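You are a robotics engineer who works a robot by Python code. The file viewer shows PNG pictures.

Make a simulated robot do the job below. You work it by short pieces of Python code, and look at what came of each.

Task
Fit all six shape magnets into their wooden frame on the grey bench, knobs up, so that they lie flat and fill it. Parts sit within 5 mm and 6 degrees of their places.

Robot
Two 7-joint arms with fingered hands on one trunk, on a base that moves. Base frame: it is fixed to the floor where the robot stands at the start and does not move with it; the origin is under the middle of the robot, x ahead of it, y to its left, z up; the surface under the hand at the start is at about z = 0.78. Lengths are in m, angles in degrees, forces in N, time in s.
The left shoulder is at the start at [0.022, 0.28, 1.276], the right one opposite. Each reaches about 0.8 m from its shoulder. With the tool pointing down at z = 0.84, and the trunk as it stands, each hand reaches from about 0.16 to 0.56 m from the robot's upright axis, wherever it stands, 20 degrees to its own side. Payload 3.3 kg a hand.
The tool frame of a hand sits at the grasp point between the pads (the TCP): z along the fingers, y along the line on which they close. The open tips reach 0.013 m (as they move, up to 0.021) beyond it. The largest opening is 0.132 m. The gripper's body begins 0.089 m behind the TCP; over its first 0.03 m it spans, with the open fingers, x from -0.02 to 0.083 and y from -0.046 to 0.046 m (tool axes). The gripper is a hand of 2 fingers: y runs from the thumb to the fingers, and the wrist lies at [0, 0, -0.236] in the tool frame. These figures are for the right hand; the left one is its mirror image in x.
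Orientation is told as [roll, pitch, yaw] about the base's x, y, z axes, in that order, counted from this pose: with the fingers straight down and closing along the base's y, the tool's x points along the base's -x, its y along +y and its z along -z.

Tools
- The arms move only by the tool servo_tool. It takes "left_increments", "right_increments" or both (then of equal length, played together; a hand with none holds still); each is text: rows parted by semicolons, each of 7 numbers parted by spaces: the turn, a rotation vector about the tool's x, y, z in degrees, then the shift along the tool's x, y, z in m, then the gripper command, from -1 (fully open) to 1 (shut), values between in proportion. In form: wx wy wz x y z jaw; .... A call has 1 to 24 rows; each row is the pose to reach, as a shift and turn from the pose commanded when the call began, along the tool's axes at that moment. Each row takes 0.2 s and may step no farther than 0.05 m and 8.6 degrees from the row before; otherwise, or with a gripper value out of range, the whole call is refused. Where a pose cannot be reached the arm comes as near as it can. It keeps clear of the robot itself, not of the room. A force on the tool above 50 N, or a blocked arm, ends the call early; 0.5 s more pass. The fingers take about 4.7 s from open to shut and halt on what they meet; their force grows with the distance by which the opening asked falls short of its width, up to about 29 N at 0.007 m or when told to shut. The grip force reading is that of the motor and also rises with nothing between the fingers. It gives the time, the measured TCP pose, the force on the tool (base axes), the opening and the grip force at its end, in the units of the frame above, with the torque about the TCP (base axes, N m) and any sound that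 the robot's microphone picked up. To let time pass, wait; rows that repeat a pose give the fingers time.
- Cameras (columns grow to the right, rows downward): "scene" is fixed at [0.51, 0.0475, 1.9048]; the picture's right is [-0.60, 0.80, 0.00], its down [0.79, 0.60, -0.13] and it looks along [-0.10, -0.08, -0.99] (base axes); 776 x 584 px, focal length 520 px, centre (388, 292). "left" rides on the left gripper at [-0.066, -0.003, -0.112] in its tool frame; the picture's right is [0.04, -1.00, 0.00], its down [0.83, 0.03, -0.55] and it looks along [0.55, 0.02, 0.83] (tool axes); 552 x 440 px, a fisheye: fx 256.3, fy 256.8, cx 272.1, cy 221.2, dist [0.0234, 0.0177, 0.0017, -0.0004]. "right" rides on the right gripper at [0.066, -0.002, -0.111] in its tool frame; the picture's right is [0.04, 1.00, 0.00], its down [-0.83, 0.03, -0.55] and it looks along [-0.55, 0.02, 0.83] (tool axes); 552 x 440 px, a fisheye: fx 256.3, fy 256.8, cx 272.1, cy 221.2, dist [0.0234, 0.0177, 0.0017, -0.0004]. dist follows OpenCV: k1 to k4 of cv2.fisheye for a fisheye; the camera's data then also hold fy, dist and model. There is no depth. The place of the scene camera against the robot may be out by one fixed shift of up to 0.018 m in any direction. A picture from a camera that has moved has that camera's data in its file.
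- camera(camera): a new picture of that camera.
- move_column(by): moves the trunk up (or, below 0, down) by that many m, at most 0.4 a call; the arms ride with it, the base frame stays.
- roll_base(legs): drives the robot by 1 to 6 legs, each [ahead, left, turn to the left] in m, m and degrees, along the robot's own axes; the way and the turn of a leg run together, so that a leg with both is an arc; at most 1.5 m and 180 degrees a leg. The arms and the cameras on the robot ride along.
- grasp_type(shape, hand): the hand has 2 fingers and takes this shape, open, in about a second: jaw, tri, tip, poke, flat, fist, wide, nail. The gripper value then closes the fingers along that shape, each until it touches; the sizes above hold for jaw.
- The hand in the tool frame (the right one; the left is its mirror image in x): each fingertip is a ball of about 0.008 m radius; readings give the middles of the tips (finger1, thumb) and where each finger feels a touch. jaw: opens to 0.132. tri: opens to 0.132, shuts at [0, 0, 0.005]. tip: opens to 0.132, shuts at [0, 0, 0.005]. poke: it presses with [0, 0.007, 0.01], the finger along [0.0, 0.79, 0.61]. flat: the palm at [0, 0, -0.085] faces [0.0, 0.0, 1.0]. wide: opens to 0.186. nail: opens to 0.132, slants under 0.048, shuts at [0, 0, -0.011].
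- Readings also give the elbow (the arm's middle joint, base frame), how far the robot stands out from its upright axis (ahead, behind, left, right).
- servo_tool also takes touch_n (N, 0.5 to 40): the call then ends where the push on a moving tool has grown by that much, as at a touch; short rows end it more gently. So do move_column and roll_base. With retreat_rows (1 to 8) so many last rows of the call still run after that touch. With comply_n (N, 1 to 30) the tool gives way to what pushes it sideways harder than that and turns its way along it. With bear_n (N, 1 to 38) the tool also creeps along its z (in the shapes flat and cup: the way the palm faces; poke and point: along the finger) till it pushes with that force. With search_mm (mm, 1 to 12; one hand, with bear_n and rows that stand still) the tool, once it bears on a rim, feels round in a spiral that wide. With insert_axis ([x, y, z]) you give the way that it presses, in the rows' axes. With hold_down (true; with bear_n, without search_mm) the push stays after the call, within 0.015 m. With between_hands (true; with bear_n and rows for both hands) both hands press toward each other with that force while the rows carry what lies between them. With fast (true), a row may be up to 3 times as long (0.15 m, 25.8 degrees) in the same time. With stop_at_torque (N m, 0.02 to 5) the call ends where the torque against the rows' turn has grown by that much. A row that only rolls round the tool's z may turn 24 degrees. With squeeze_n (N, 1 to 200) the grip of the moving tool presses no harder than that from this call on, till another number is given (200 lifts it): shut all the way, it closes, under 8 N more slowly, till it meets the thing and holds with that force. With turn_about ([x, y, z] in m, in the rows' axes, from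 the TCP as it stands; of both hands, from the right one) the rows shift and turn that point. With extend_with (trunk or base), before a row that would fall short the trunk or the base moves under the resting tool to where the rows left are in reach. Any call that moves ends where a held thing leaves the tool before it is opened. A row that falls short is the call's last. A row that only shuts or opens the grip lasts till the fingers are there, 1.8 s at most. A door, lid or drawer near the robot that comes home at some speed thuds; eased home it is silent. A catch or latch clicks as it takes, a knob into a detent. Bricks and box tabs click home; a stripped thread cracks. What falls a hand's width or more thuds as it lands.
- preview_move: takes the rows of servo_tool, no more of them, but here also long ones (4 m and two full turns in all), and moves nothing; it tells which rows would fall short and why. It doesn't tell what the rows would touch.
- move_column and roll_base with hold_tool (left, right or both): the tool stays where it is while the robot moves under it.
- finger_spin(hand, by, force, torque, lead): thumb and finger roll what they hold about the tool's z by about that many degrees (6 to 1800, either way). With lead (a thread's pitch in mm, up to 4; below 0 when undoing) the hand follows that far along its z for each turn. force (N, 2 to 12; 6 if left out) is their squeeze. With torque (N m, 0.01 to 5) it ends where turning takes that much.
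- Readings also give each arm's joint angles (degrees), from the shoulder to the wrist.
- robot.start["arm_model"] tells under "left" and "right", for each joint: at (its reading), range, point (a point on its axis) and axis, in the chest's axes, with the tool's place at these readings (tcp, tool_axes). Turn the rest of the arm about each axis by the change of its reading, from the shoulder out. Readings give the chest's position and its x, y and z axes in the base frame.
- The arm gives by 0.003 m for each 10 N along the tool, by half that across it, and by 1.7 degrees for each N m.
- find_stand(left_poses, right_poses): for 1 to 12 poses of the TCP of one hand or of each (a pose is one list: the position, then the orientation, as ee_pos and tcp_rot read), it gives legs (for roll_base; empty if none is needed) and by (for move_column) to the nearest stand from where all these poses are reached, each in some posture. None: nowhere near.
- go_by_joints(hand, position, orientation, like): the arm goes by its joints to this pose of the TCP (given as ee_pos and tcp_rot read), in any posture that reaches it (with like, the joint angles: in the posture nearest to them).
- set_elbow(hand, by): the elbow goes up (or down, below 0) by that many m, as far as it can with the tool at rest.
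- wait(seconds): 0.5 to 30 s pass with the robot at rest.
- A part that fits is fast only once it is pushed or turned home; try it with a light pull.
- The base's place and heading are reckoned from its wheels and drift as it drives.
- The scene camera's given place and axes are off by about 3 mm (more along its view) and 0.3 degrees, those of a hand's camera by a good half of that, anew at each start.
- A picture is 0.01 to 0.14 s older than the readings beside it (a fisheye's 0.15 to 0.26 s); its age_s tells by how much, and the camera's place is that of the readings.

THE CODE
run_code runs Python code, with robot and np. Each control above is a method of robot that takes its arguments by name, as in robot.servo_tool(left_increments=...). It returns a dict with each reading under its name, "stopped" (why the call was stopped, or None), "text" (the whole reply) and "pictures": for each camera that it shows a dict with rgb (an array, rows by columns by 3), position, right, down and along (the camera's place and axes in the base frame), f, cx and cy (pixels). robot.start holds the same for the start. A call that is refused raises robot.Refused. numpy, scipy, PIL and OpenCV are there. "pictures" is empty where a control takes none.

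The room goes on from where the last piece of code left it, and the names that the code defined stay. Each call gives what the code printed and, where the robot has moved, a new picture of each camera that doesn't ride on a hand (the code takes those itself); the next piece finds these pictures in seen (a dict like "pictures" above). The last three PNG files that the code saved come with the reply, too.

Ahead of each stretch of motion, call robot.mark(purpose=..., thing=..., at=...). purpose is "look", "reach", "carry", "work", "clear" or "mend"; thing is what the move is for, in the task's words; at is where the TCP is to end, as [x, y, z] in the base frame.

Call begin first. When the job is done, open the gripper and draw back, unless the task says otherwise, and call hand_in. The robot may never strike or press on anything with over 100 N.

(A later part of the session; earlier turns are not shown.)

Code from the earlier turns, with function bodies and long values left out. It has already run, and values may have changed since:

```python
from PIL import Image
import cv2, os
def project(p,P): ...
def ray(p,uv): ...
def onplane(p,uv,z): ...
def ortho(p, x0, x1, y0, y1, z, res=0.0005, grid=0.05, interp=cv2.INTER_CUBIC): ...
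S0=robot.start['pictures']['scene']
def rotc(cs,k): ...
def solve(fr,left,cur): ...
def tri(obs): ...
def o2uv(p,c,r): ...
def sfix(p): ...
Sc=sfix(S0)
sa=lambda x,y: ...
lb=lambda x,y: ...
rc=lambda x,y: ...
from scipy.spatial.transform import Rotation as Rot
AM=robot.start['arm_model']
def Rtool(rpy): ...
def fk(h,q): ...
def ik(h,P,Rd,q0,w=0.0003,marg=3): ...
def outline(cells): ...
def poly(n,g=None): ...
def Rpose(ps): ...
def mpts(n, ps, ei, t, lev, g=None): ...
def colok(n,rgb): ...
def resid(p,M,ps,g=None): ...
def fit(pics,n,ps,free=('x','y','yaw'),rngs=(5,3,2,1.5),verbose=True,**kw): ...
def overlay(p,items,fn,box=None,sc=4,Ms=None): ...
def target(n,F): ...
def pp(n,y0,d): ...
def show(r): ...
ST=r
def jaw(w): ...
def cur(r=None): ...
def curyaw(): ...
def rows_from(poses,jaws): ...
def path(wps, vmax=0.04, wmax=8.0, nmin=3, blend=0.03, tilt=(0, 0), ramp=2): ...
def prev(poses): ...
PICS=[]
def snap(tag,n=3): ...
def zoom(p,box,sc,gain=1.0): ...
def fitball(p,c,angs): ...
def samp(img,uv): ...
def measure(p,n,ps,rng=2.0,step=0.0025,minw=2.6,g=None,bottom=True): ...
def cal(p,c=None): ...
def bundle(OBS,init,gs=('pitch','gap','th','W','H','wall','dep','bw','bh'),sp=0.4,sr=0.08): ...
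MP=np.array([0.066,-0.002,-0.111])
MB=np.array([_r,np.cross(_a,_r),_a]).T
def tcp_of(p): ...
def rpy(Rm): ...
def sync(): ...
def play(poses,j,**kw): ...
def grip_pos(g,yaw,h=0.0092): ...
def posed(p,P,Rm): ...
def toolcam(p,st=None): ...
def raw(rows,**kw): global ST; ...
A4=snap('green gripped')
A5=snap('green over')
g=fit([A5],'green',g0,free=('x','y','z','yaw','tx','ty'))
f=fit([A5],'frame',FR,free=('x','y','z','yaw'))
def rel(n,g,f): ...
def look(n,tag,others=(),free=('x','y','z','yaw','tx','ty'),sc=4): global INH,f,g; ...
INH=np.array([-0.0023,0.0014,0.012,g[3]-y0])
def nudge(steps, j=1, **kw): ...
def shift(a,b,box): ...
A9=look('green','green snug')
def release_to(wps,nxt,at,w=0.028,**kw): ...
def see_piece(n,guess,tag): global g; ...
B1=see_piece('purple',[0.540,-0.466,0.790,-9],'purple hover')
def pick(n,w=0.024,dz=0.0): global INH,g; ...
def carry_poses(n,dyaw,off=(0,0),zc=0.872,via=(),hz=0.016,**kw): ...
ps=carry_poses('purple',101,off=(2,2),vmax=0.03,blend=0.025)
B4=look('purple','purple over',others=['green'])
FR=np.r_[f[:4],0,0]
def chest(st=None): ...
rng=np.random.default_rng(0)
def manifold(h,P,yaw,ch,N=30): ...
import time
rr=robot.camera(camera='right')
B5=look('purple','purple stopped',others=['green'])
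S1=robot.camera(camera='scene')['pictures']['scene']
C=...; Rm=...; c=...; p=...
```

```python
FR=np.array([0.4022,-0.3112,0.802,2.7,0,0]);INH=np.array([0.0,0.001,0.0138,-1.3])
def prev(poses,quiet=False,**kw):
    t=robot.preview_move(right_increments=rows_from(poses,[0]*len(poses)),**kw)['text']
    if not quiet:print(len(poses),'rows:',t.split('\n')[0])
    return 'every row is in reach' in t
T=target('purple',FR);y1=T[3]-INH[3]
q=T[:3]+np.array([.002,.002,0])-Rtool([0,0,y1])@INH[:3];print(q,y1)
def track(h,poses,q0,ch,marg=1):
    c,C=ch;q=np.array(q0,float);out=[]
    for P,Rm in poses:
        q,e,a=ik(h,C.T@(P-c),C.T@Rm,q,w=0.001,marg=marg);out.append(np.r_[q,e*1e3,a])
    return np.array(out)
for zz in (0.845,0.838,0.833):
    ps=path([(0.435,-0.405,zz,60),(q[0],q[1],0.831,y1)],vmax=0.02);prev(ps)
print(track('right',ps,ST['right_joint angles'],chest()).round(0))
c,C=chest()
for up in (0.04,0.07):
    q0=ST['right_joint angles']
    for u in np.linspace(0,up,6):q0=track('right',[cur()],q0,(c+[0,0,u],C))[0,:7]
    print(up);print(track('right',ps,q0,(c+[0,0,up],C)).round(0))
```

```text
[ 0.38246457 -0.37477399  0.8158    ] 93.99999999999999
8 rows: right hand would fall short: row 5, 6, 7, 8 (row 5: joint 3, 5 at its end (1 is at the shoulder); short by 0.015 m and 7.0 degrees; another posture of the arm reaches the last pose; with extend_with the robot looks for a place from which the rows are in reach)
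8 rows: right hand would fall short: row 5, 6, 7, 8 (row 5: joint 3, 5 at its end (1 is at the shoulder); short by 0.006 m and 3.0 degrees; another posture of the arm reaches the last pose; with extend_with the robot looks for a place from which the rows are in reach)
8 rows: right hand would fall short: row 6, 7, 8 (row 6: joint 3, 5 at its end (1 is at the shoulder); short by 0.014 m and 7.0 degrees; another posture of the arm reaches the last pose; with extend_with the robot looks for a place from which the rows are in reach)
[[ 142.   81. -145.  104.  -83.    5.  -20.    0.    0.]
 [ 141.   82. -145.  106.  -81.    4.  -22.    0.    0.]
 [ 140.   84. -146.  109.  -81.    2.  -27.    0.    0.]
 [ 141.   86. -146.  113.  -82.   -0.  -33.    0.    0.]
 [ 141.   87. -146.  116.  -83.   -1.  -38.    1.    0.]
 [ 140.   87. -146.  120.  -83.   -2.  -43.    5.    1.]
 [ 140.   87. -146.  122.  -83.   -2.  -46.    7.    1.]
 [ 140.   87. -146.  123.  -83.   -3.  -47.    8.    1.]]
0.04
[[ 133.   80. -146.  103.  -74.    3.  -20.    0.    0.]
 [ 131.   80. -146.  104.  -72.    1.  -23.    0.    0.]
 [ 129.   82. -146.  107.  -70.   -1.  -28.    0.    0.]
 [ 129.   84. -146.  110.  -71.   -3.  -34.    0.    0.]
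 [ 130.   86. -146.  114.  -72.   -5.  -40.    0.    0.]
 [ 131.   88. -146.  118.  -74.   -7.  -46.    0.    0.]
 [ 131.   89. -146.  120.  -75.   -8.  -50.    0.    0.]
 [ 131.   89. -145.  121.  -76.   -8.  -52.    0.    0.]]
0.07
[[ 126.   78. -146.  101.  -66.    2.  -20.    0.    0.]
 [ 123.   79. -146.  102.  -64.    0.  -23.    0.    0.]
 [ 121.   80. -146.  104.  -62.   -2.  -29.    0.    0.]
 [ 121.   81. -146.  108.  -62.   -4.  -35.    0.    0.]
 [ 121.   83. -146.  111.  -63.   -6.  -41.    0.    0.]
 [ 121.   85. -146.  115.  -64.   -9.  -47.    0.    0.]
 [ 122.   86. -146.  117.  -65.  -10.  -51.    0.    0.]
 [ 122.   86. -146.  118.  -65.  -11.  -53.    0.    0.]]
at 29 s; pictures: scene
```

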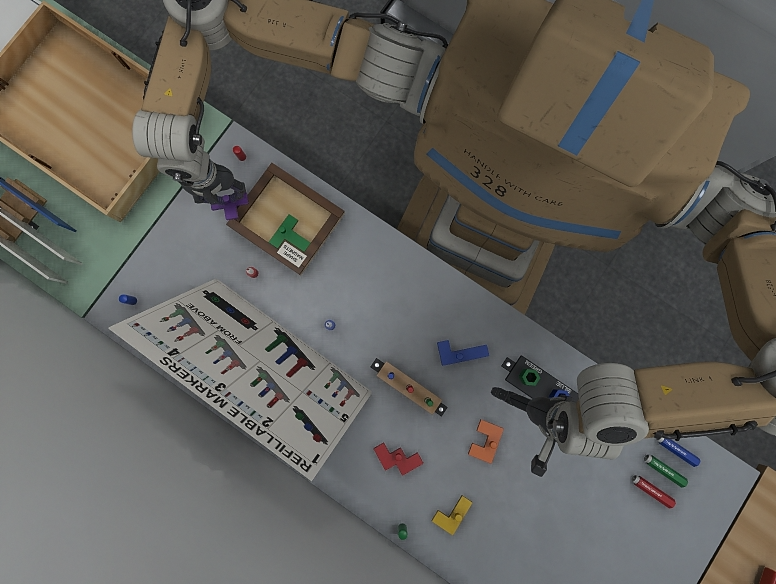

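```python
robot.mark(purpose='carry',thing='purple shape magnet',at=[float(v) for v in q])
ST=robot.move_column(by=0.07,hold_tool='right');show(ST);print(ST['text'].split('\n')[-1],ST['right_elbow']);sync()
ps=path([(0.40,-0.385,0.852,84),(q[0],q[1],0.831,y1)],vmax=0.02);prev(ps)
prev(path([(0.40,-0.385,0.852,84),(q[0],q[1],0.831,y1),(q[0],q[1],0.812,y1),(q[0],q[1],0.86,y1),(0.40,-0.2,0.87,70)],vmax=0.03,blend=0.002))
print(track('right',ps,ST['right_joint angles'],chest()).round(0))
```

```text
t 30.9 stopped None | pos [0.4499, -0.4136, 0.8658] rot [0.1, 0.0, 50.1] F [0.4, 1.1, -0.5] M [0.03, 0.0, -0.03] w 0.0071 gf 13.2
  q [127.4, 78.0, -147.8, 101.0, -66.9, 2.7, -18.2] tips [[0.0002, 0.0125, 0.0042], [0.0005, -0.0104, 0.0043]] chest [0.0674, 0.052, 1.2265] base [0.062, 0.0528, 11.7]
chest axes: [[0.9783, 0.206, -0.0213], [-0.206, 0.9785, 0.0017], [0.0212, 0.0027, 0.9998]] [0.2723, -0.4759, 1.2514]
  tcp by camera [ 0.4507 -0.4122  0.8661] [-0.03  0.04 50.01]
8 rows: every row is in reach
16 rows: every row is in reach
[[ 125.   77. -146.  101.  -66.    3.  -20.    0.    0.]
 [ 125.   78. -146.  103.  -67.    1.  -24.    0.    0.]
 [ 125.   80. -146.  106.  -67.   -1.  -30.    0.    0.]
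 [ 126.   82. -146.  110.  -68.   -3.  -36.    0.    0.]
 [ 125.   83. -146.  113.  -68.   -5.  -42.    0.    0.]
 [ 124.   85. -146.  115.  -67.   -7.  -48.    0.    0.]
 [ 121.   85. -146.  117.  -65.   -9.  -51.    0.    0.]
 [ 120.   85. -146.  117.  -64.  -10.  -53.    0.    0.]]
at 31 s; pictures: scene
```

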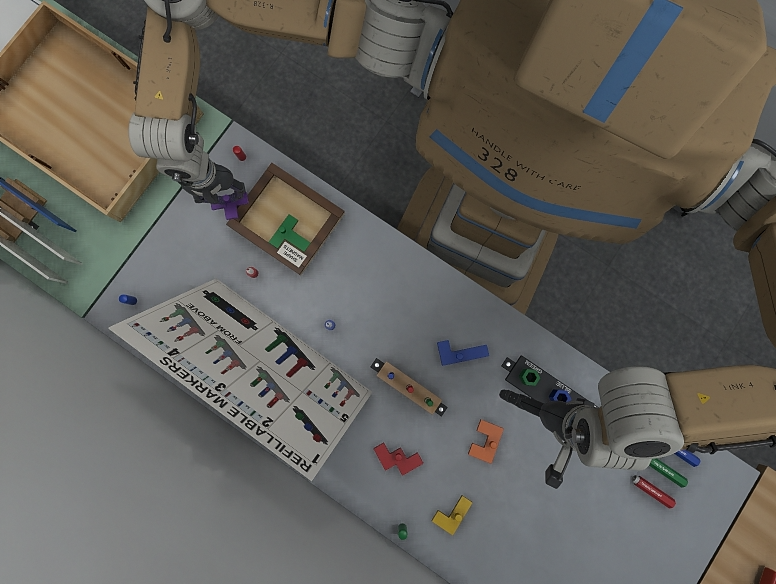

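```python
play(ps+ps[-1:],1)
B6=look('purple','purple over',others=['green'])
g2=fit([B6],'purple',g[:4],free=('x','y','z','yaw'));rel('purple',g2,f)
Image.fromarray(B6['rgb']).resize((1104,880),Image.BICUBIC).save('b.png')
```

```text
t 32.8 stopped None | pos [0.3816, -0.3746, 0.8337] rot [-0.2, 0.0, 93.7] F [-1.1, -0.1, -1.1] M [-0.02, 0.02, -0.01] w 0.007 gf 13.3
  q [113.6, 87.2, -137.2, 118.7, -67.5, -10.9, -53.0] tips [[0.0002, 0.0125, 0.0042], [0.0005, -0.0104, 0.0043]] chest [0.0671, 0.052, 1.2268] base [0.062, 0.0528, 11.7]
   ['right_touch: [[-0.0001, 0.007, 0.0049], [0.0018, -0.006, 0.0045]]', "right joints allow a turn about the tool's z of: [220.0, -110.0]"]
  tcp by camera [ 0.3826 -0.3749  0.8335] [-0.03  0.08 93.83]
frame pose [ 0.3999 -0.3114  0.8003] [ 3.63  0.11 -0.22] {} N 402 px 0.19 sd [0.04 0.02 0.02 0.02 0.02 0.05]
purple pose [ 0.3785 -0.3768  0.8233] [ 87.21   1.7  -13.  ] {} N 51 px 0.37 sd [ 1.49  3.44  8.18  4.81  1.41 12.73]
  in tool [0.0015 0.0042 0.0102] -6.61
  purple off its place (frame axes, mm): [ 0.37  0.62 23.04] yaw -6.41 tilt [  1.59 -12.77]
green pose [ 0.4255 -0.2959  0.8004] [-86.07   0.11  -0.22] {} N 41 px 0.18 sd [0.21 0.12 0.27]
  green off its place (frame axes, mm): [0.71 0.93 0.12] yaw 0.30 tilt [0. 0.]
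purple pose [ 0.3826 -0.3721  0.8124] [92.4  0.   0. ] {} N 50 px 0.36 sd [1.8  3.01 7.24 0.19]
  purple off its place (frame axes, mm): [ 4.71  4.97 12.11] yaw -1.23 tilt [-0.11  0.22]
at 33 s; pictures: scene, a.png, b.png
```

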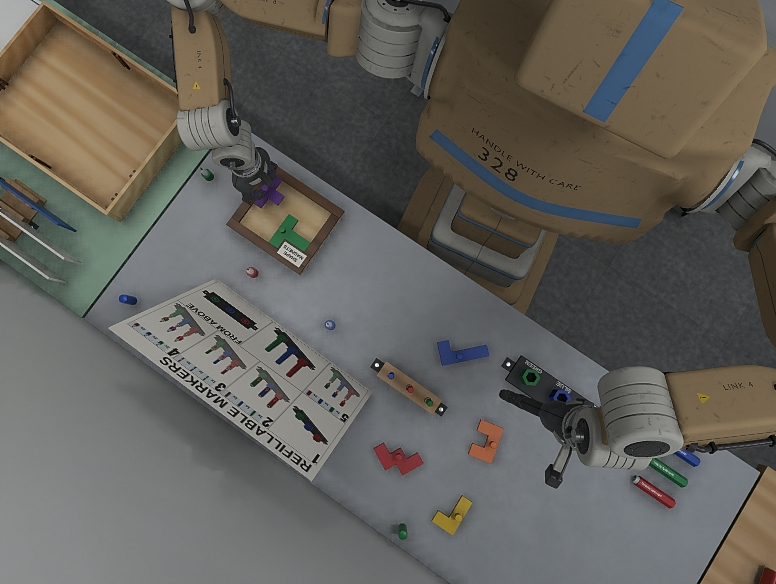

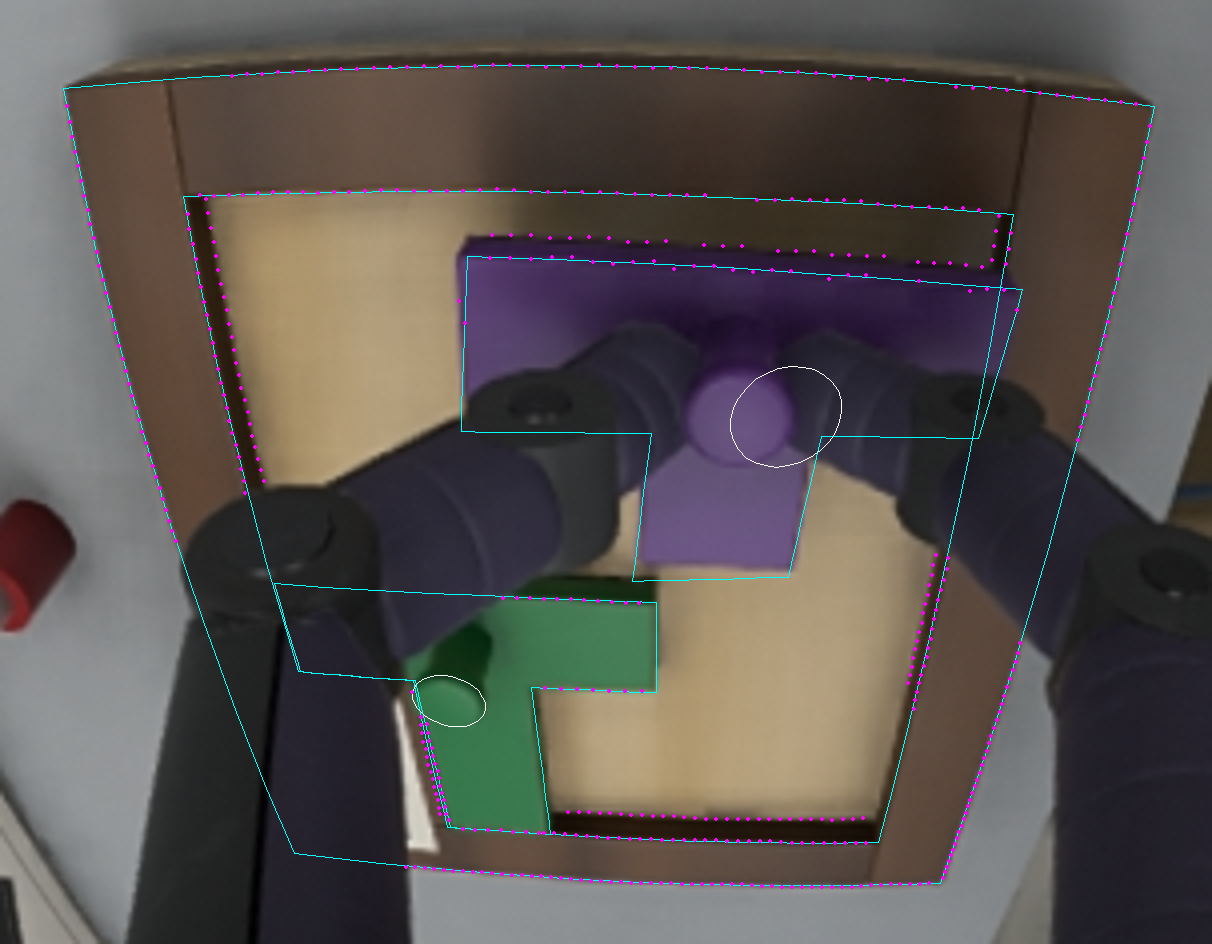

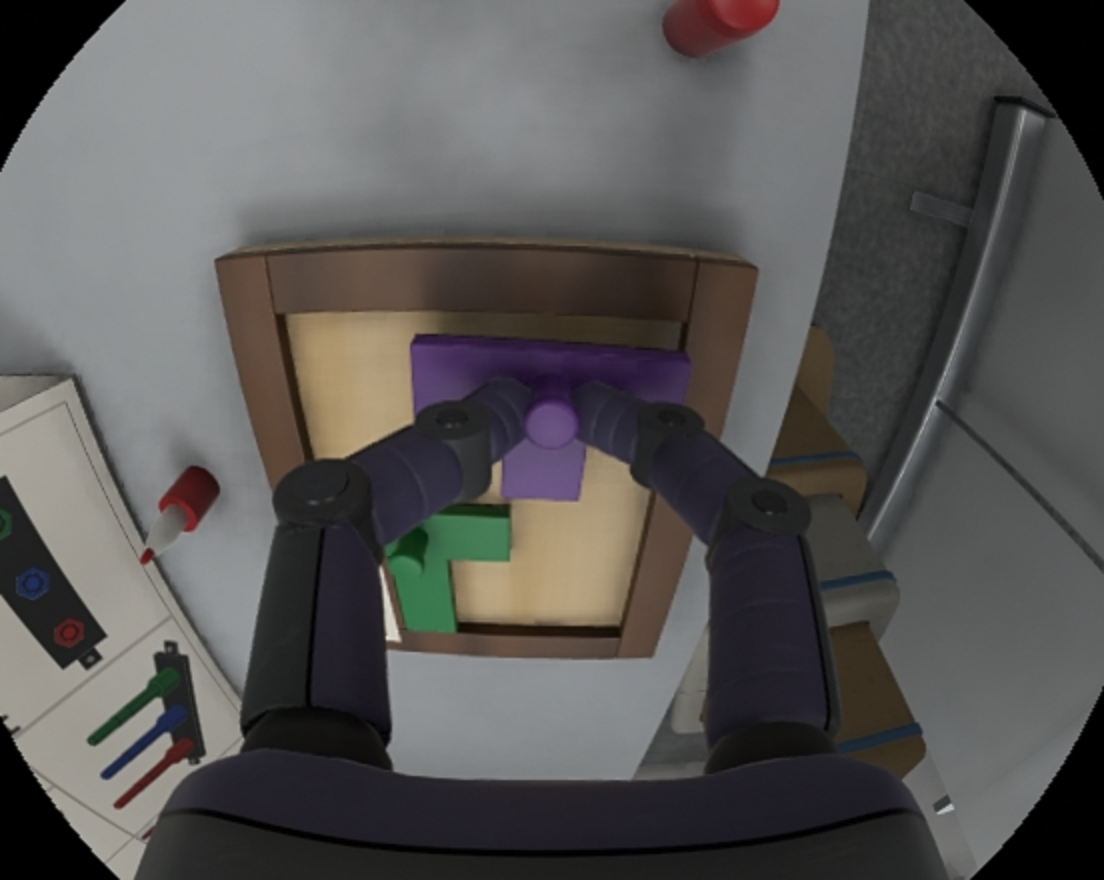

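```python
def colok(n,rgb):
    hsv=cv2.cvtColor(np.clip(rgb,0,255).astype(np.uint8).reshape(-1,1,3),cv2.COLOR_RGB2HSV).reshape(-1,3).astype(float)
    h,s,v=hsv[:,0]*2,hsv[:,1]/255,hsv[:,2]
    if n=='green':return (h>105)&(h<165)&(s>.28)&(v>25)
    if n=='blue':return (h>212)&(h<242)&(s>.36)&(v>30)
    if n=='purple':return (h>262)&(h<300)&(s>.27)&(v>35)
    if n=='red':return ((h>340)|(h<8))&(s>.42)&(v>30)
    if n=='orange':return (h>8)&(h<30)&(s>.52)&(v>45)
    if n=='yellow':return (h>42)&(h<62)&(s>.52)&(v>45)
    return (h>0)&(h<42)&(s>.17)&(s<.75)&(v<128)&(v>20)
def settle():
    global ST
    ST=robot.wait(seconds=0.5);print('  mean force',ST.get('right_mean force'));sync()
settle()
B7=look('purple','purple over',others=['green'])
g2=fit([B7],'purple',g[:4],free=('x','y','z','yaw'));rel('purple',g2,f)
```

```text
mean force [0.13, -0.17, -0.36]
  tcp by camera [ 0.3824 -0.375   0.8336] [ 0.    0.03 93.71]
frame pose [ 0.4018 -0.3129  0.8025] [ 2.51  0.03 -0.16] {} N 422 px 0.2 sd [0.04 0.02 0.03 0.02 0.02 0.05]
purple pose [ 0.3805 -0.3755  0.8204] [91.71  0.11 -1.01] {} N 77 px 0.28 sd [0.27 0.12 0.24 0.53 0.27 1.34]
  in tool [0.0003 0.002  0.0132] -2.0
  purple off its place (frame axes, mm): [ 1.84  2.98 17.83] yaw -0.79 tilt [ 0.08 -0.84]
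green pose [ 0.4274 -0.2981  0.8026] [-87.45   0.03  -0.16] {} N 40 px 0.14 sd [0.13 0.08 0.17]
  green off its place (frame axes, mm): [0.45 0.82 0.08] yaw 0.04 tilt [0. 0.]
purple pose [ 0.3807 -0.3754  0.8203] [92.08  0.    0.  ] {} N 78 px 0.3 sd [0.06 0.1  0.19 0.11]
  purple off its place (frame axes, mm): [ 2.03  3.   17.79] yaw -0.43 tilt [-0.03  0.16]
at 33 s; pictures: scene, a.png
```

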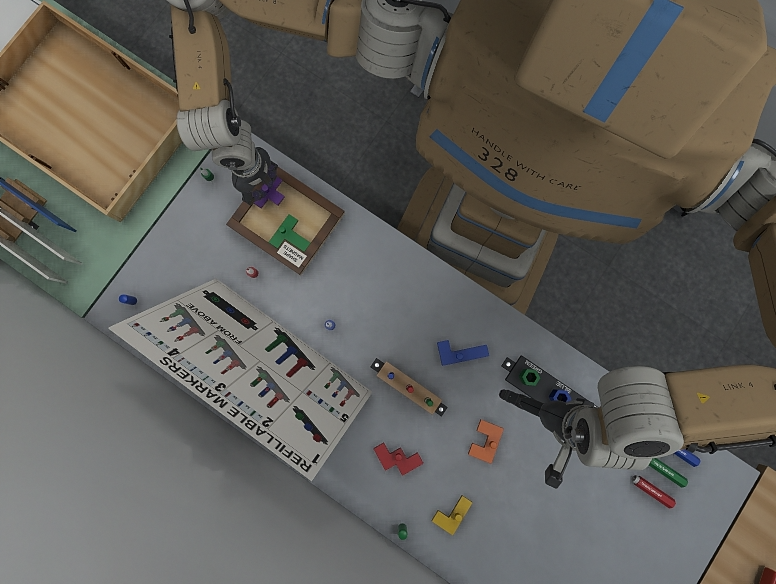

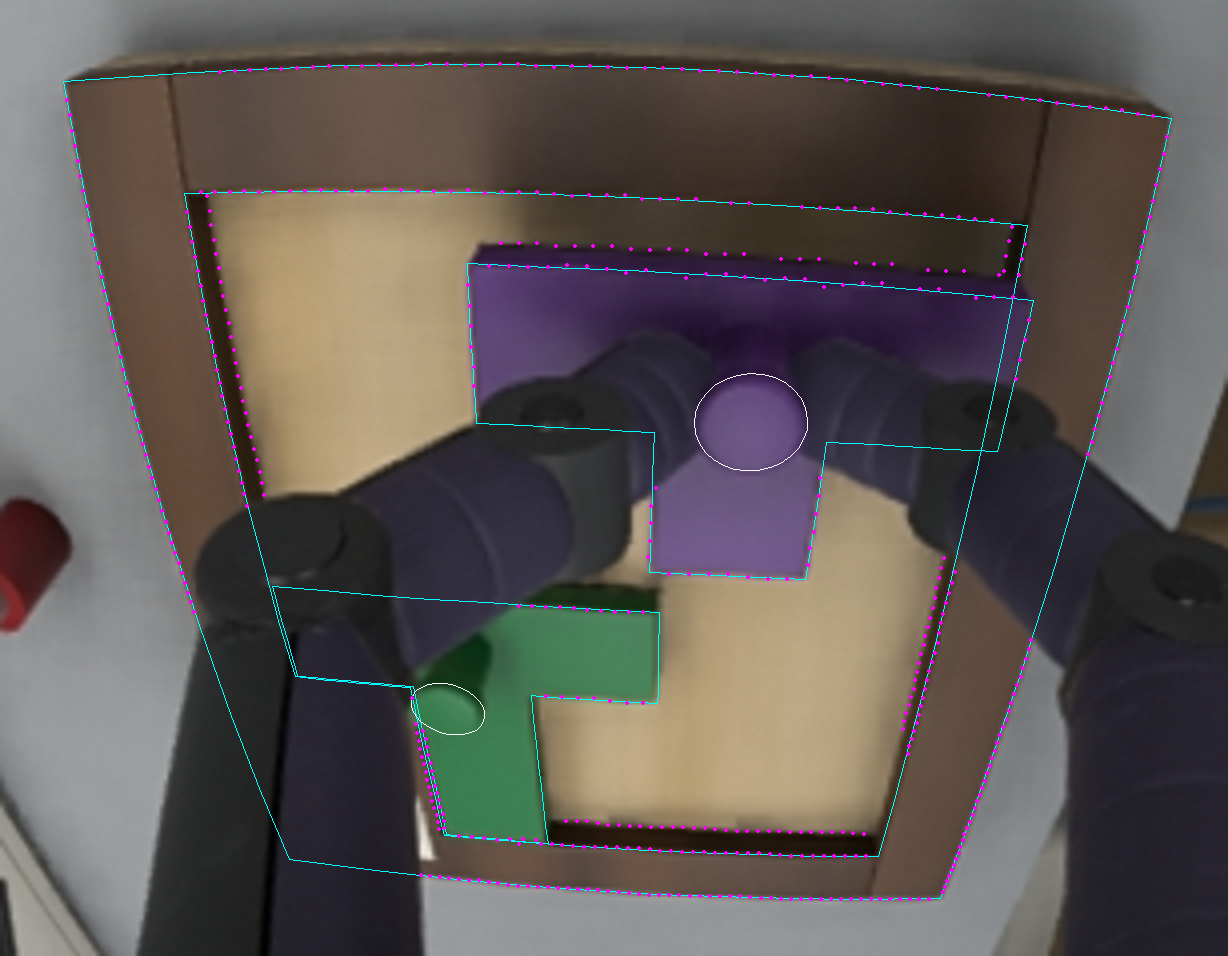

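```python
INH=np.array([0.0003,0.002,0.0132,-1.7])
nudge([(-0.3,-1,-3,0.3),(-0.5,-1.5,-7,0.5),(-0.5,-1.5,-11,0.5),(-0.8,-1.8,-14.5,0.5),(-2.4,-3.4,-16,0.5),(-3.3,-4.3,-16.6,0.5),(-3.3,-4.3,-17.8,0.5)],touch_n=6)
settle()
B8=look('purple','purple seated',others=['green'],free=('x','y','z','yaw'))
```

```text
t 35.3 stopped None | pos [0.379, -0.3785, 0.8135] rot [0.0, 0.1, 94.1] F [-0.6, 0.3, 2.2] M [0.02, -0.03, -0.02] w 0.0076 gf 6.3
  q [107.4, 86.7, -135.6, 116.6, -63.0, -11.9, -55.6] tips [[0.0002, 0.0125, 0.0042], [-0.0004, -0.0111, 0.0049]] chest [0.0675, 0.0524, 1.2236] base [0.062, 0.0528, 11.7]
   ['right_touch: [[0.0003, 0.0068, 0.0046], [0.0012, -0.0081, 0.0058]]']
  tcp by camera [ 0.3801 -0.3781  0.8144] [-0.03 -0.09 94.28]
  mean force [-0.07, 0.52, 1.81]
  tcp by camera [ 0.3804 -0.378   0.8144] [-0.09 -0.1  94.25]
frame pose [ 0.4024 -0.3124  0.8017] [ 2.62  0.15 -0.42] {} N 459 px 0.18 sd [0.03 0.02 0.02 0.02 0.02 0.04]
purple pose [ 0.3791 -0.3781  0.8007] [92.42  0.    0.  ] {} N 57 px 0.25 sd [0.07 0.09 0.19 0.09]
  in tool [-0.      0.0013  0.0137] -1.83
  purple off its place (frame axes, mm): [-0.53 -0.07 -1.01] yaw -0.20 tilt [-0.15  0.42]
green pose [ 0.4289 -0.2975  0.802 ] [-87.47   0.15  -0.42] {} N 33 px 0.2 sd [0.15 0.14 0.34]
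  green off its place (frame axes, mm): [1.35 0.69 0.21] yaw -0.08 tilt [0. 0.]
at 36 s; pictures: scene, a.png
```

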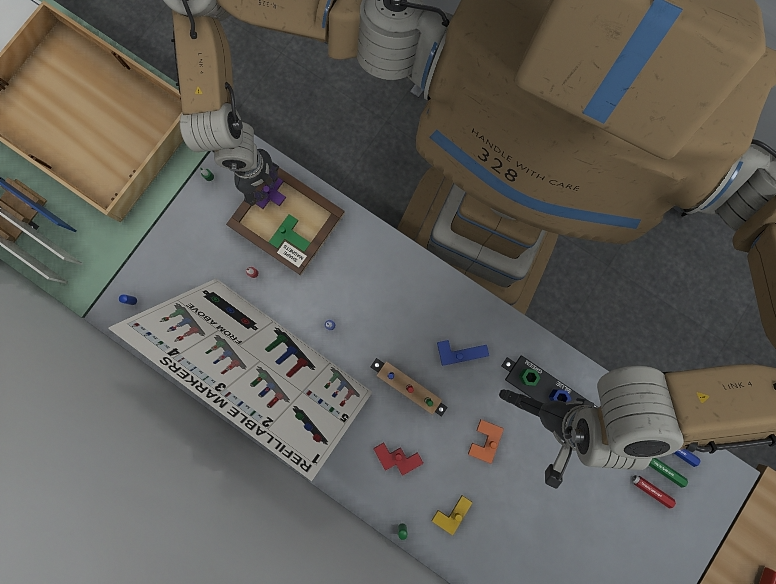

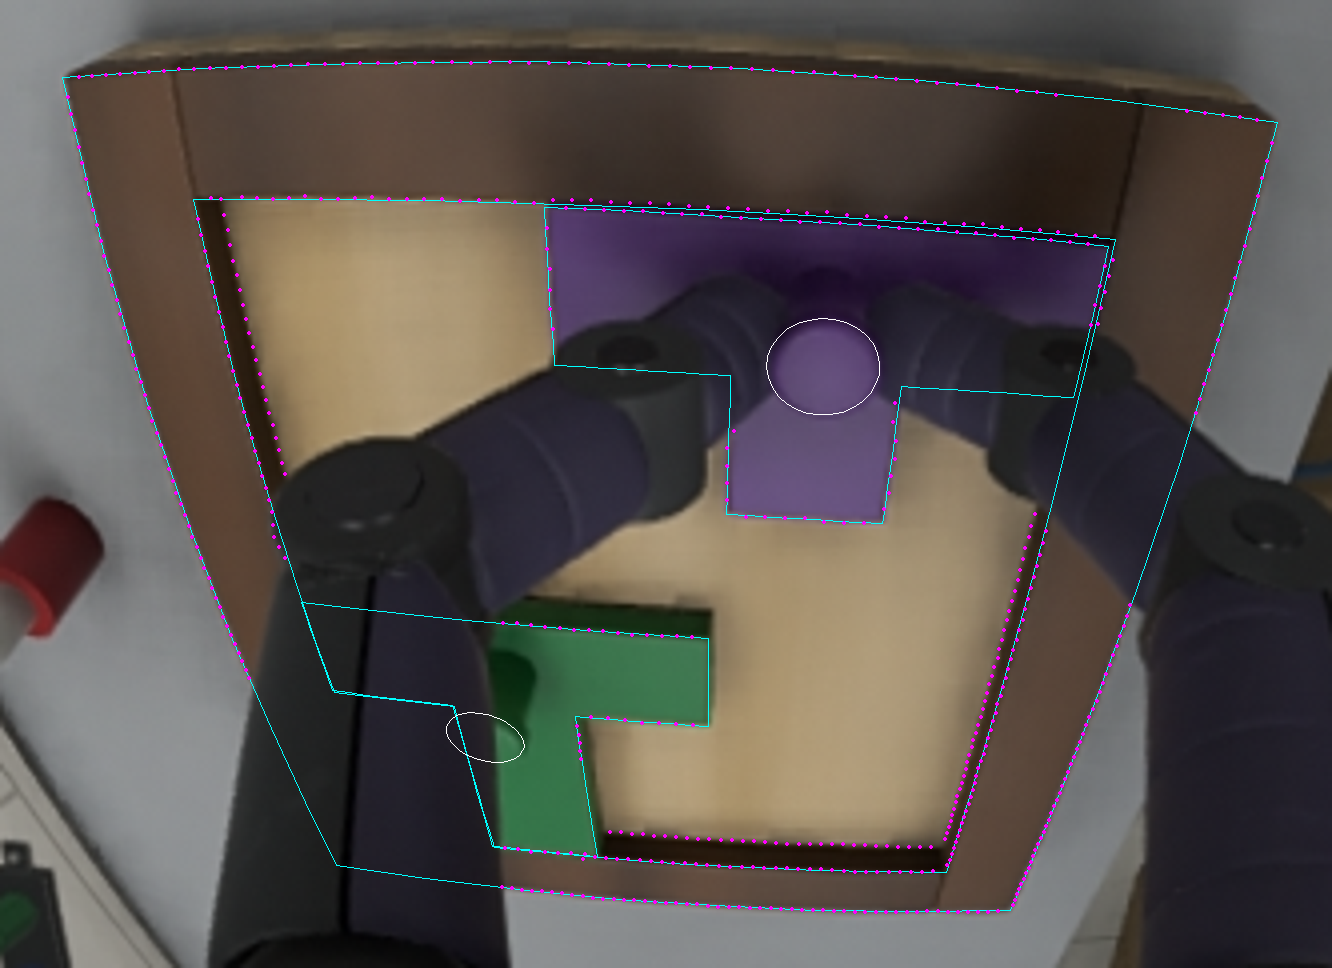

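```python
FR=np.r_[f[:4],0,0];FR[3]=2.55
t=target('purple',f);t[4:]=f[4:];rel('purple',fit([B8],'purple',t,bottom=False),f)
def lin(wps,d=0.03):
    out=[]
    for a,b in zip(wps[:-1],wps[1:]):
        a=np.array(a,float);b=np.array(b,float);n=int(max(np.linalg.norm((b-a)[:3])/d,abs(b[3]-a[3])/10))+1
        out+=[((a+(b-a)*u)[:3],Rtool([0,0,(a+(b-a)*u)[3]])) for u in np.arange(1,n+1)/n]
    return out
print(track('right',lin([(.39,-.13,.803,29),(.39,-.13,.85,29),(.425,-.3,.85,2),(.425,-.3,.833,2)]),A4['st']['right_joint angles'],chest(A4['st']))[-1].round(0),A5['st']['right_joint angles'])
print(track('right',lin([(.425,-.3,.813,2),(.425,-.3,.865,2),(.539,-.466,.865,-9),(.539,-.466,.828,-9)]),A9['st']['right_joint angles'],chest(A4['st']))[-1].round(0),B1['st']['right_joint angles'])
def stand(x,y,h,z):
    pit=np.interp(z,[1.157,1.227,1.277],[2.33,1.22,0.77]);C=Rot.from_euler('yz',[-pit,h],degrees=True).as_matrix()
    return np.array([x,y,z])+C@[0.008,0,0],C
print(stand(.062,.0528,11.9,1.2236),chest())
def summ(tr):return 'err %.0f maxstep %.0f '%(tr[:,7].max(),abs(np.diff(tr[:,:6],axis=0)).max())+str(tr[:,:7].min(0).round(0))+str(tr[:,:7].max(0).round(0))
def tour(y0):
    O=(.456,-.35);Rr=(.403,-.326);Y=(.374,-.249)
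    return [(.52,.33,.87,y0),(.52,.33,.805,y0),(.52,.33,.93,y0),(.55,0.05,.94,y0-50),(*O,.88,y0-103),(*O,.815,y0-103),(*O,.88,y0-103),(.55,-0.05,.94,y0-30),(.66,.19,.94,y0+20),(.66,.19,.805,y0+20),(.66,.19,.94,y0+20),(.55,-0.05,.94,y0-50),(*Rr,.88,y0-133),(*Rr,.815,y0-133),(*Rr,.88,y0-133),(.55,0,.94,y0-90),(.68,.36,.92,y0-50),(.68,.36,.805,y0-50),(.68,.36,.92,y0-50),(.55,0,.94,y0-50),(*Y,.88,y0-50),(*Y,.815,y0-50)]
for h,s in (('left',(0.12,-0.04,-60,1.277)),('left',(0.125,-0.14,-45,1.24)),('right',(0.135,0.28,35,1.2)),('right',(0.135,0.3,30,1.12))):
    ch=stand(*s);q0=ST['left_joint angles'] if h=='left' else [125,35,-135,100,-55,10,30]
    p,Rm,_=fk(h,q0);p=ch[1]@p+ch[0];yy=rpy(ch[1]@Rm)[2]
    tr=track(h,lin([(*p,yy),(.6,.1,1.0,(yy+140)/2)]+tour(140),0.04),q0,ch);print(h,s,summ(tr))
```

```text
purple pose [ 0.3789 -0.3785  0.8017] [92.21  0.15 -0.42] {} N 57 px 0.31 sd [0.11 0.05 0.12]
  purple off its place (frame axes, mm): [-0.67 -0.52  0.01] yaw -0.40 tilt [0. 0.]
[ 117.   71. -126.  123.  -75.   -0.   60.    0.    0.] [118.4, 71.4, -127.0, 124.4, -75.6, 0.1, 60.2]
[ 110.   63. -133.   62.  -70.   19.   20.    0.    0.] [110.1, 64.8, -129.3, 63.4, -72.4, 16.8, 19.5]
(array([0.06982614, 0.05444923, 1.22377786]), array([[ 0.97826713, -0.20620419, -0.02175437],
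       [ 0.20615322,  0.97850899, -0.00458437],
       [ 0.02223217, -0.        ,  0.99975283]])) (array([0.0675, 0.0524, 1.2235]), array([[ 0.9783, -0.206 ,  0.0212],
       [ 0.206 ,  0.9785,  0.0029],
       [-0.0214,  0.0015,  0.9998]]))
left (0.12, -0.04, -60, 1.277) err 157 maxstep 55 [ -65.   23. -146.   74.  -83.  -16. -100.][152. 146.  38. 143.  27.  30.  59.]
left (0.125, -0.14, -45, 1.24) err 142 maxstep 62 [ -65.   23. -146.   63.  -83.  -10. -101.][157. 146.  48. 143.  -7.  39.  52.]
right (0.135, 0.28, 35, 1.2) err 118 maxstep 60 [ -65.   13. -146.   70.  -83.  -11.  -87.][153. 146.  51. 143. -23.  34.  33.]
right (0.135, 0.3, 30, 1.12) err 196 maxstep 77 [ -65.   12. -146.   72.  -83.    7.  -92.][160. 146.  69. 143. -40.  38.  50.]
at 36 s; pictures: none, as the robot has not moved
```

```python
def stand(x,y,h,z):
    pit=np.interp(z,[1.157,1.227,1.277],[2.33,1.22,0.77]);C=Rot.from_euler('yz',[pit,h],degrees=True).as_matrix()
    return np.array([x,y,z])+C@[np.interp(z,[1.157,1.227],[0.0105,0.0055]),0,0],C
O=(.456,-.35);Rr=(.403,-.326);Y=(.374,-.249)
for s1,s2 in (((0.11,0.0,0,1.2235),(0.135,-0.16,-28,1.2235)),((0.11,0.0,0,1.2235),(0.135,-0.14,-31,1.2235)),((0.11,0.0,0,1.2235),(0.135,-0.13,-35,1.2235))):
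    ch=stand(*s1);q0=ST['left_joint angles']
    p,Rm,_=fk('left',q0);p=ch[1]@p+ch[0];yy=rpy(ch[1]@Rm)[2]
    tr=track('left',lin([(*p,yy),(.523,.33,.87,195),(.523,.33,.805,195),(.523,.33,.93,195),(.5,.1,.94,150)],0.04),q0,ch);print(s2,summ(tr))
    ch=stand(*s2);q0=tr[-1,:7];p,Rm,_=fk('left',q0);p=ch[1]@p+ch[0];yy=rpy(ch[1]@Rm)[2]
    W=[(*p,yy),(*O,.88,92),(*O,.815,92),(*O,.9,92),(.55,-0.15,.94,110),(.62,.08,.94,140),(.66,.19,.93,156),(.66,.19,.805,156),(.66,.19,.93,156),(.62,.08,.94,120),(.55,-0.15,.94,60),(*Rr,.88,2),(*Rr,.815,2),(*Rr,.88,2),(.55,-.15,.94,30),(.62,.08,.94,60),(.68,.36,.88,92),(.68,.36,.805,92),(.68,.36,.88,92),(.62,.08,.94,92),(.55,-.12,.94,92),(*Y,.88,92),(*Y,.815,92)]
    for a,b in zip(W[:-1],W[1:]):
        tr=track('left',lin([a,b],0.04),q0,ch);q0=tr[-1,:7];print('   ',b,tr[-1].round(0),tr[:,7].max().round(0))
```

```text
(0.135, -0.16, -28, 1.2235) err 0 maxstep 7 [  83.    6. -107.   81.  -83.   -3. -101.][ 121.   42. -100.   95.  -70.   29.   64.]
    (0.456, -0.35, 0.88, 92) [  97.  -19. -112.   63.  -71.   16.   23.    0.    0.] 0.0
    (0.456, -0.35, 0.815, 92) [  88.  -22. -119.   55.  -65.   13.   20.    0.    0.] 0.0
    (0.456, -0.35, 0.9, 92) [  99.  -18. -110.   64.  -72.   17.   24.    0.    0.] 0.0
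    (0.55, -0.15, 0.94, 110) [ 105.   27. -105.  109.  -78.    9.   39.    0.    0.] 0.0
    (0.62, 0.08, 0.94, 140) [ 116.   69. -118.  112.  -83.    7.   30.    0.    0.] 0.0
    (0.66, 0.19, 0.93, 156) [ 127.   78. -132.   93.  -83.    7.   17.    0.    0.] 0.0
    (0.66, 0.19, 0.805, 156) [ 102.   72. -137.   86.  -54.    6.   19.    0.    0.] 0.0
    (0.66, 0.19, 0.93, 156) [ 127.   78. -132.   93.  -83.    7.   17.    0.    0.] 0.0
    (0.62, 0.08, 0.94, 120) [ 124.   67. -129.  113.  -78.    8.   11.    0.    0.] 0.0
    (0.55, -0.15, 0.94, 60) [ 114.   24. -118.  110.  -66.   13.   -8.    0.    0.] 0.0
    (0.403, -0.326, 0.88, 2) [ 106.  -19. -120.   85.  -57.   17.  -44.    0.    0.] 0.0
    (0.403, -0.326, 0.815, 2) [  96.  -22. -126.   77.  -54.   12.  -48.    0.    0.] 0.0
    (0.403, -0.326, 0.88, 2) [ 105.  -19. -118.   84.  -58.   16.  -45.    0.    0.] 0.0
    (0.55, -0.15, 0.94, 30) [ 116.   23. -122.  111.  -62.   14.  -37.    0.    0.] 0.0
    (0.62, 0.08, 0.94, 60) [ 129.   65. -136.  114.  -74.   10.  -48.    0.    0.] 0.0
    (0.68, 0.36, 0.88, 92) [ 116.   77. -146.   50.  -68.   24.  -85.    0.    0.] 0.0
    (0.68, 0.36, 0.805, 92) [  91.   72. -142.   47.  -46.   32.  -72.    0.    0.] 0.0
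    (0.68, 0.36, 0.88, 92) [ 114.   76. -144.   49.  -68.   25.  -85.    0.    0.] 0.0
    (0.62, 0.08, 0.94, 92) [ 124.   67. -129.  113.  -78.    8.  -17.    0.    0.] 0.0
    (0.55, -0.12, 0.94, 92) [ 113.   31. -116.  115.  -69.   11.   23.    0.    0.] 0.0
    (0.374, -0.249, 0.88, 92) [ 100.   -8. -109.  109.  -68.    2.   56.    0.    0.] 0.0
    (0.374, -0.249, 0.815, 92) [  92.  -10. -117.  102.  -63.   -5.   51.    0.    0.] 0.0
(0.135, -0.14, -31, 1.2235) err 0 maxstep 7 [  83.    6. -107.   81.  -83.   -3. -101.][ 121.   42. -100.   95.  -70.   29.   64.]
    (0.456, -0.35, 0.88, 92) [  97.  -19. -113.   59.  -71.   17.   24.    0.    0.] 0.0
    (0.456, -0.35, 0.815, 92) [  87.  -22. -118.   50.  -67.   13.   19.    0.    0.] 0.0
    (0.456, -0.35, 0.9, 92) [  98.  -19. -109.   60.  -74.   17.   22.    0.    0.] 0.0
    (0.55, -0.15, 0.94, 110) [ 103.   28. -102.  109.  -81.    8.   41.    0.    0.] 0.0
    (0.62, 0.08, 0.94, 140) [ 119.   71. -120.  116.  -83.    6.   35.    0.    0.] 0.0
    (0.66, 0.19, 0.93, 156) [ 140.   80. -145.   98.  -83.    6.   21.    0.    0.] 0.0
    (0.66, 0.19, 0.805, 156) [ 110.   74. -146.   91.  -52.    4.   23.    0.    0.] 0.0
    (0.66, 0.19, 0.93, 156) [ 140.   80. -145.   98.  -83.    6.   21.    0.    0.] 0.0
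    (0.62, 0.08, 0.94, 120) [ 133.   66. -140.  117.  -73.    9.   16.    0.    0.] 0.0
    (0.55, -0.15, 0.94, 60) [ 118.   22. -125.  111.  -59.   15.   -3.    0.    0.] 0.0
    (0.403, -0.326, 0.88, 2) [ 109.  -21. -125.   83.  -50.   22.  -40.    0.    0.] 0.0
    (0.403, -0.326, 0.815, 2) [  95.  -22. -126.   74.  -55.   13.  -48.    0.    0.] 0.0
    (0.403, -0.326, 0.88, 2) [ 104.  -19. -118.   81.  -59.   17.  -45.    0.    0.] 0.0
    (0.55, -0.15, 0.94, 30) [ 115.   24. -120.  111.  -64.   14.  -35.    0.    0.] 0.0
    (0.62, 0.08, 0.94, 60) [ 129.   68. -134.  117.  -77.    8.  -44.    0.    0.] 0.0
    (0.68, 0.36, 0.88, 92) [ 127.   85. -146.   56.  -75.   13.  -85.    0.    0.] 6.0
    (0.68, 0.36, 0.805, 92) [ 100.   79. -146.   56.  -49.   26.  -71.    0.    0.] 0.0
    (0.68, 0.36, 0.88, 92) [ 122.   85. -140.   55.  -75.   13.  -86.    0.    0.] 0.0
    (0.62, 0.08, 0.94, 92) [ 133.   66. -140.  117.  -74.    9.  -12.    0.    0.] 6.0
    (0.55, -0.12, 0.94, 92) [ 117.   29. -123.  117.  -63.   12.   27.    0.    0.] 0.0
    (0.374, -0.249, 0.88, 92) [ 104.  -10. -114.  107.  -62.    5.   59.    0.    0.] 0.0
    (0.374, -0.249, 0.815, 92) [  95.  -12. -121.  100.  -57.   -2.   54.    0.    0.] 0.0
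(0.135, -0.13, -35, 1.2235) err 0 maxstep 7 [  83.    6. -107.   81.  -83.   -3. -101.][ 121.   42. -100.   95.  -70.   29.   64.]
    (0.456, -0.35, 0.88, 92) [  96.  -15. -112.   63.  -71.   15.   27.    0.    0.] 0.0
    (0.456, -0.35, 0.815, 92) [  88.  -18. -118.   55.  -65.   13.   24.    0.    0.] 0.0
    (0.456, -0.35, 0.9, 92) [  99.  -15. -110.   64.  -73.   17.   27.    0.    0.] 0.0
    (0.55, -0.15, 0.94, 110) [ 105.   31. -105.  113.  -79.    8.   46.    0.    0.] 0.0
    (0.62, 0.08, 0.94, 140) [ 128.   75. -129.  121.  -83.    6.   38.    0.    0.] 0.0
    (0.66, 0.19, 0.93, 156) [ 139.   81. -146.   96.  -83.    6.   22.   22.    3.] 22.0
    (0.66, 0.19, 0.805, 156) [ 113.   82. -146.   95.  -56.    0.   22.    0.    0.] 5.0
    (0.66, 0.19, 0.93, 156) [ 139.   81. -146.   96.  -83.    6.   22.   22.    3.] 22.0
    (0.62, 0.08, 0.94, 120) [ 139.   72. -143.  122.  -77.    7.   19.    0.    0.] 16.0
    (0.55, -0.15, 0.94, 60) [ 119.   25. -127.  115.  -58.   14.    0.    0.    0.] 0.0
    (0.403, -0.326, 0.88, 2) [ 110.  -19. -126.   85.  -49.   21.  -37.    0.    0.] 0.0
    (0.403, -0.326, 0.815, 2) [  99.  -22. -133.   78.  -46.   16.  -39.    0.    0.] 0.0
    (0.403, -0.326, 0.88, 2) [ 109.  -19. -126.   85.  -49.   21.  -37.    0.    0.] 0.0
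    (0.55, -0.15, 0.94, 30) [ 123.   23. -132.  115.  -53.   15.  -28.    0.    0.] 0.0
    (0.62, 0.08, 0.94, 60) [ 141.   72. -146.  122.  -76.    8.  -41.    0.    0.] 0.0
    (0.68, 0.36, 0.88, 92) [  96.   95. -105.   60.  -80.    5.  -87.    0.    0.] 26.0
    (0.68, 0.36, 0.805, 92) [  82.   89. -119.   59.  -56.   18.  -77.    0.    0.] 0.0
    (0.68, 0.36, 0.88, 92) [  92.   94. -103.   60.  -80.    6.  -87.    0.    0.] 0.0
    (0.62, 0.08, 0.94, 92) [-29. 117.  14. 123. -62.  10.  -7.   0.   0.] 1.0
    (0.55, -0.12, 0.94, 92) [-65. 146.  61. 120. -67.  10.  30.   0.   0.] 0.0
    (0.374, -0.249, 0.88, 92) [-65. 146.  52. 136. -35.  -4.  41.  99.  25.] 99.0
    (0.374, -0.249, 0.815, 92) [-65. 146.  40. 135. -25.  -8.  32. 135.  25.] 135.0
at 36 s; pictures: none, as the robot has not moved
```

```python
H='right'
_al=np.array([0.5525,0.0222,0.8332]);_rl=np.array([0.0405,-0.9992,-0.0003])
_al/=np.linalg.norm(_al);_rl-=_al*(_al@_rl);_rl/=np.linalg.norm(_rl)
MOUNT={'right':(MP,MB),'left':(np.array([-0.066,-0.003,-0.112]),np.array([_rl,np.cross(_al,_rl),_al]).T)}
def cur(r=None):
    r=r or ST;return np.array(r[H+'_ee_pos']),Rtool(r[H+'_tcp_rot'])
def curyaw():
    y=ST[H+'_tcp_rot'][2];return y+360 if y<-100 else y
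def tcp_of(p):
    mp,mb=MOUNT[p.get('hand',H)];B=np.array([p['right'],p['down'],p['along']]).T;U,_,Vt=np.linalg.svd(B);Rm=U@Vt@mb.T
    return p['position']-Rm@mp,Rm
def posed(p,P,Rm):
    mp,mb=MOUNT[p.get('hand',H)];q=dict(p);q['position']=P+Rm@mp;q['right'],q['down'],q['along']=(Rm@mb).T;return q
for p in PICS:p['hand']='right'
def show(r):
    print('t',r['time'],'stopped',r['stopped'],'| pos',r[H+'_ee_pos'],'rot',r[H+'_tcp_rot'],'F',r[H+'_wrist_force'],'w',r[H+'_gripper_width'],'gf',r[H+'_grip_force'])
    print('  q',r[H+'_joint angles'],'tips',r[H+'_fingertips'],'touch',r.get(H+'_touch'),'chest',r['chest position'])
    ex=[l for l in r['text'].split('\n') if not l.startswith(('left_','right_','time','trunk','robot x','stands','chest','left joints','right joints'))]
    if ex:print('  ',ex)
def sync():
    P,Rm=tcp_of(robot.camera(camera=H)['pictures'][H])
    ST[H+'_ee_pos']=list((P+ST[H+'_ee_pos'])/2);ST[H+'_tcp_rot']=list(rpy(Rm))
def snap(tag,n=3):
    ps=[robot.camera(camera=H)['pictures'][H] for i in range(n)]
    p=dict(ps[-1]);p['rgb']=np.mean([q['rgb'] for q in ps],0).round().astype(np.uint8);p['tag']=tag;p['hand']=H;p['st']={k:v for k,v in ST.items() if k!='pictures'}
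    PICS.append(p);return p
def path(wps,vmax=0.04,wmax=8.0,nmin=3,blend=0.03,tilt=(0,0),ramp=2):
    W=np.array([list(ST[H+'_ee_pos'])+[curyaw()]]+[list(w) for w in wps],float)
    pts=[W[0]]
    for i in range(1,len(W)-1):
        bl=blend if np.isscalar(blend) else blend[i-1]
        a=W[i]+(W[i-1]-W[i])*min(0.5,bl/max(1e-6,np.linalg.norm((W[i-1]-W[i])[:3])))
        b=W[i]+(W[i+1]-W[i])*min(0.5,bl/max(1e-6,np.linalg.norm((W[i+1]-W[i])[:3])))
        pts+=[(1-t)**2*a+2*t*(1-t)*W[i]+t*t*b for t in np.linspace(0,1,12)]
    pts=np.array(pts+[W[-1]]);d=np.diff(pts,axis=0)
    s=np.r_[0,np.cumsum(np.maximum(np.linalg.norm(d[:,:3],axis=1)/vmax,abs(d[:,3])/wmax)+1e-9)]
    n=nmin
    while True:
        k=np.arange(n);v=np.minimum(1,np.minimum(k+1,n-k)/(ramp+1))
        if v.sum()>=s[-1]:break
        n+=1
    u=np.cumsum(v)/v.sum();Q=np.stack([np.interp(u*s[-1],s,pts[:,i]) for i in range(4)],1)
    t0=np.array(ST[H+'_tcp_rot'][:2]);t1=t0 if tilt is None else np.array(tilt);path.Q=Q
    return [(q[:3],Rtool([*(t0+(t1-t0)*a),q[3]])) for q,a in zip(Q,u)]
def prev(poses,**kw):
    t=robot.preview_move(**{H+'_increments':rows_from(poses,[0.6]*len(poses))},**kw)['text']
    print(len(poses),'rows:',[l for l in t.split('\n') if 'fingertips' not in l]);return 'every row is in reach' in t
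def play(poses,j,**kw):
    global ST
    assert prev(poses,**{k:v for k,v in kw.items() if k.endswith('increments')})
    ST=robot.servo_tool(**{H+'_increments':rows_from(poses,[j]*len(poses))},**kw);show(ST);sync();return ST
def raw(rows,**kw):
    global ST
    ST=robot.servo_tool(**{H+'_increments':';'.join(' '.join('%.5f'%v for v in r) for r in rows)},**kw);show(ST);return ST
def settle():
    global ST
    ST=robot.wait(seconds=0.5);print('  mean force',ST.get(H+'_mean force'));sync()
def letgo(n,w=0.026):
    p0=cur()[0];robot.mark(purpose='clear',thing=n+' shape magnet',at=[float(p0[0]),float(p0[1]),0.87])
    raw([[0,0,0,0,0,0,jaw(w)]]);sync();assert ST[H+'_gripper_width']>0.02
def plan():
    global H
    p0=cur()[0];y0=curyaw()
    ps=path([(p0[0],p0[1],0.87,y0),(0.418,0.168,0.87,48.7),(0.418,0.168,0.828,48.7)],vmax=0.04,blend=0.028)
    H='left';pl=path([(0.378,0.51,0.97,12+min(198,7.9*(len(ps)-2)))],nmin=len(ps));assert len(pl)==len(ps)
    lr=rows_from(pl,[jaw(0.028)]*len(pl));H='right';return ps,lr
ps,lr=plan()
ok=prev(ps,left_increments=lr)
ok2=prev(ps+[(np.array([0.418,0.168,0.802]),Rtool([0,0,48.7]))],left_increments=lr+';'+lr.split(';')[-1])
if ok and ok2:
    letgo('purple');ps,lr=plan()
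    robot.mark(purpose='reach',thing='blue shape magnet',at=[0.418,0.168,0.804])
    play(ps,jaw(0.026),left_increments=lr);settle()
    C1=see_piece('blue',[0.418,0.168,0.790,-41.3],'blue hover')
```

```text
18 rows: ["right hand would fall short: row 16, 17, 18 (row 16: the arm would meet the robot's body; short by 0.02 m and 2.0 degrees; the last pose is in reach with the trunk moved by -0.45 m; with extend_with the robot looks for a place from which the rows are in reach)"]
19 rows: ["right hand would fall short: row 16, 17, 18, 19 (row 16: the arm would meet the robot's body; short by 0.02 m and 2.0 degrees; the last pose is in reach with the trunk moved by -0.45 m; with extend_with the robot looks for a place from which the rows are in reach)"]
at 36 s; pictures: scene
```

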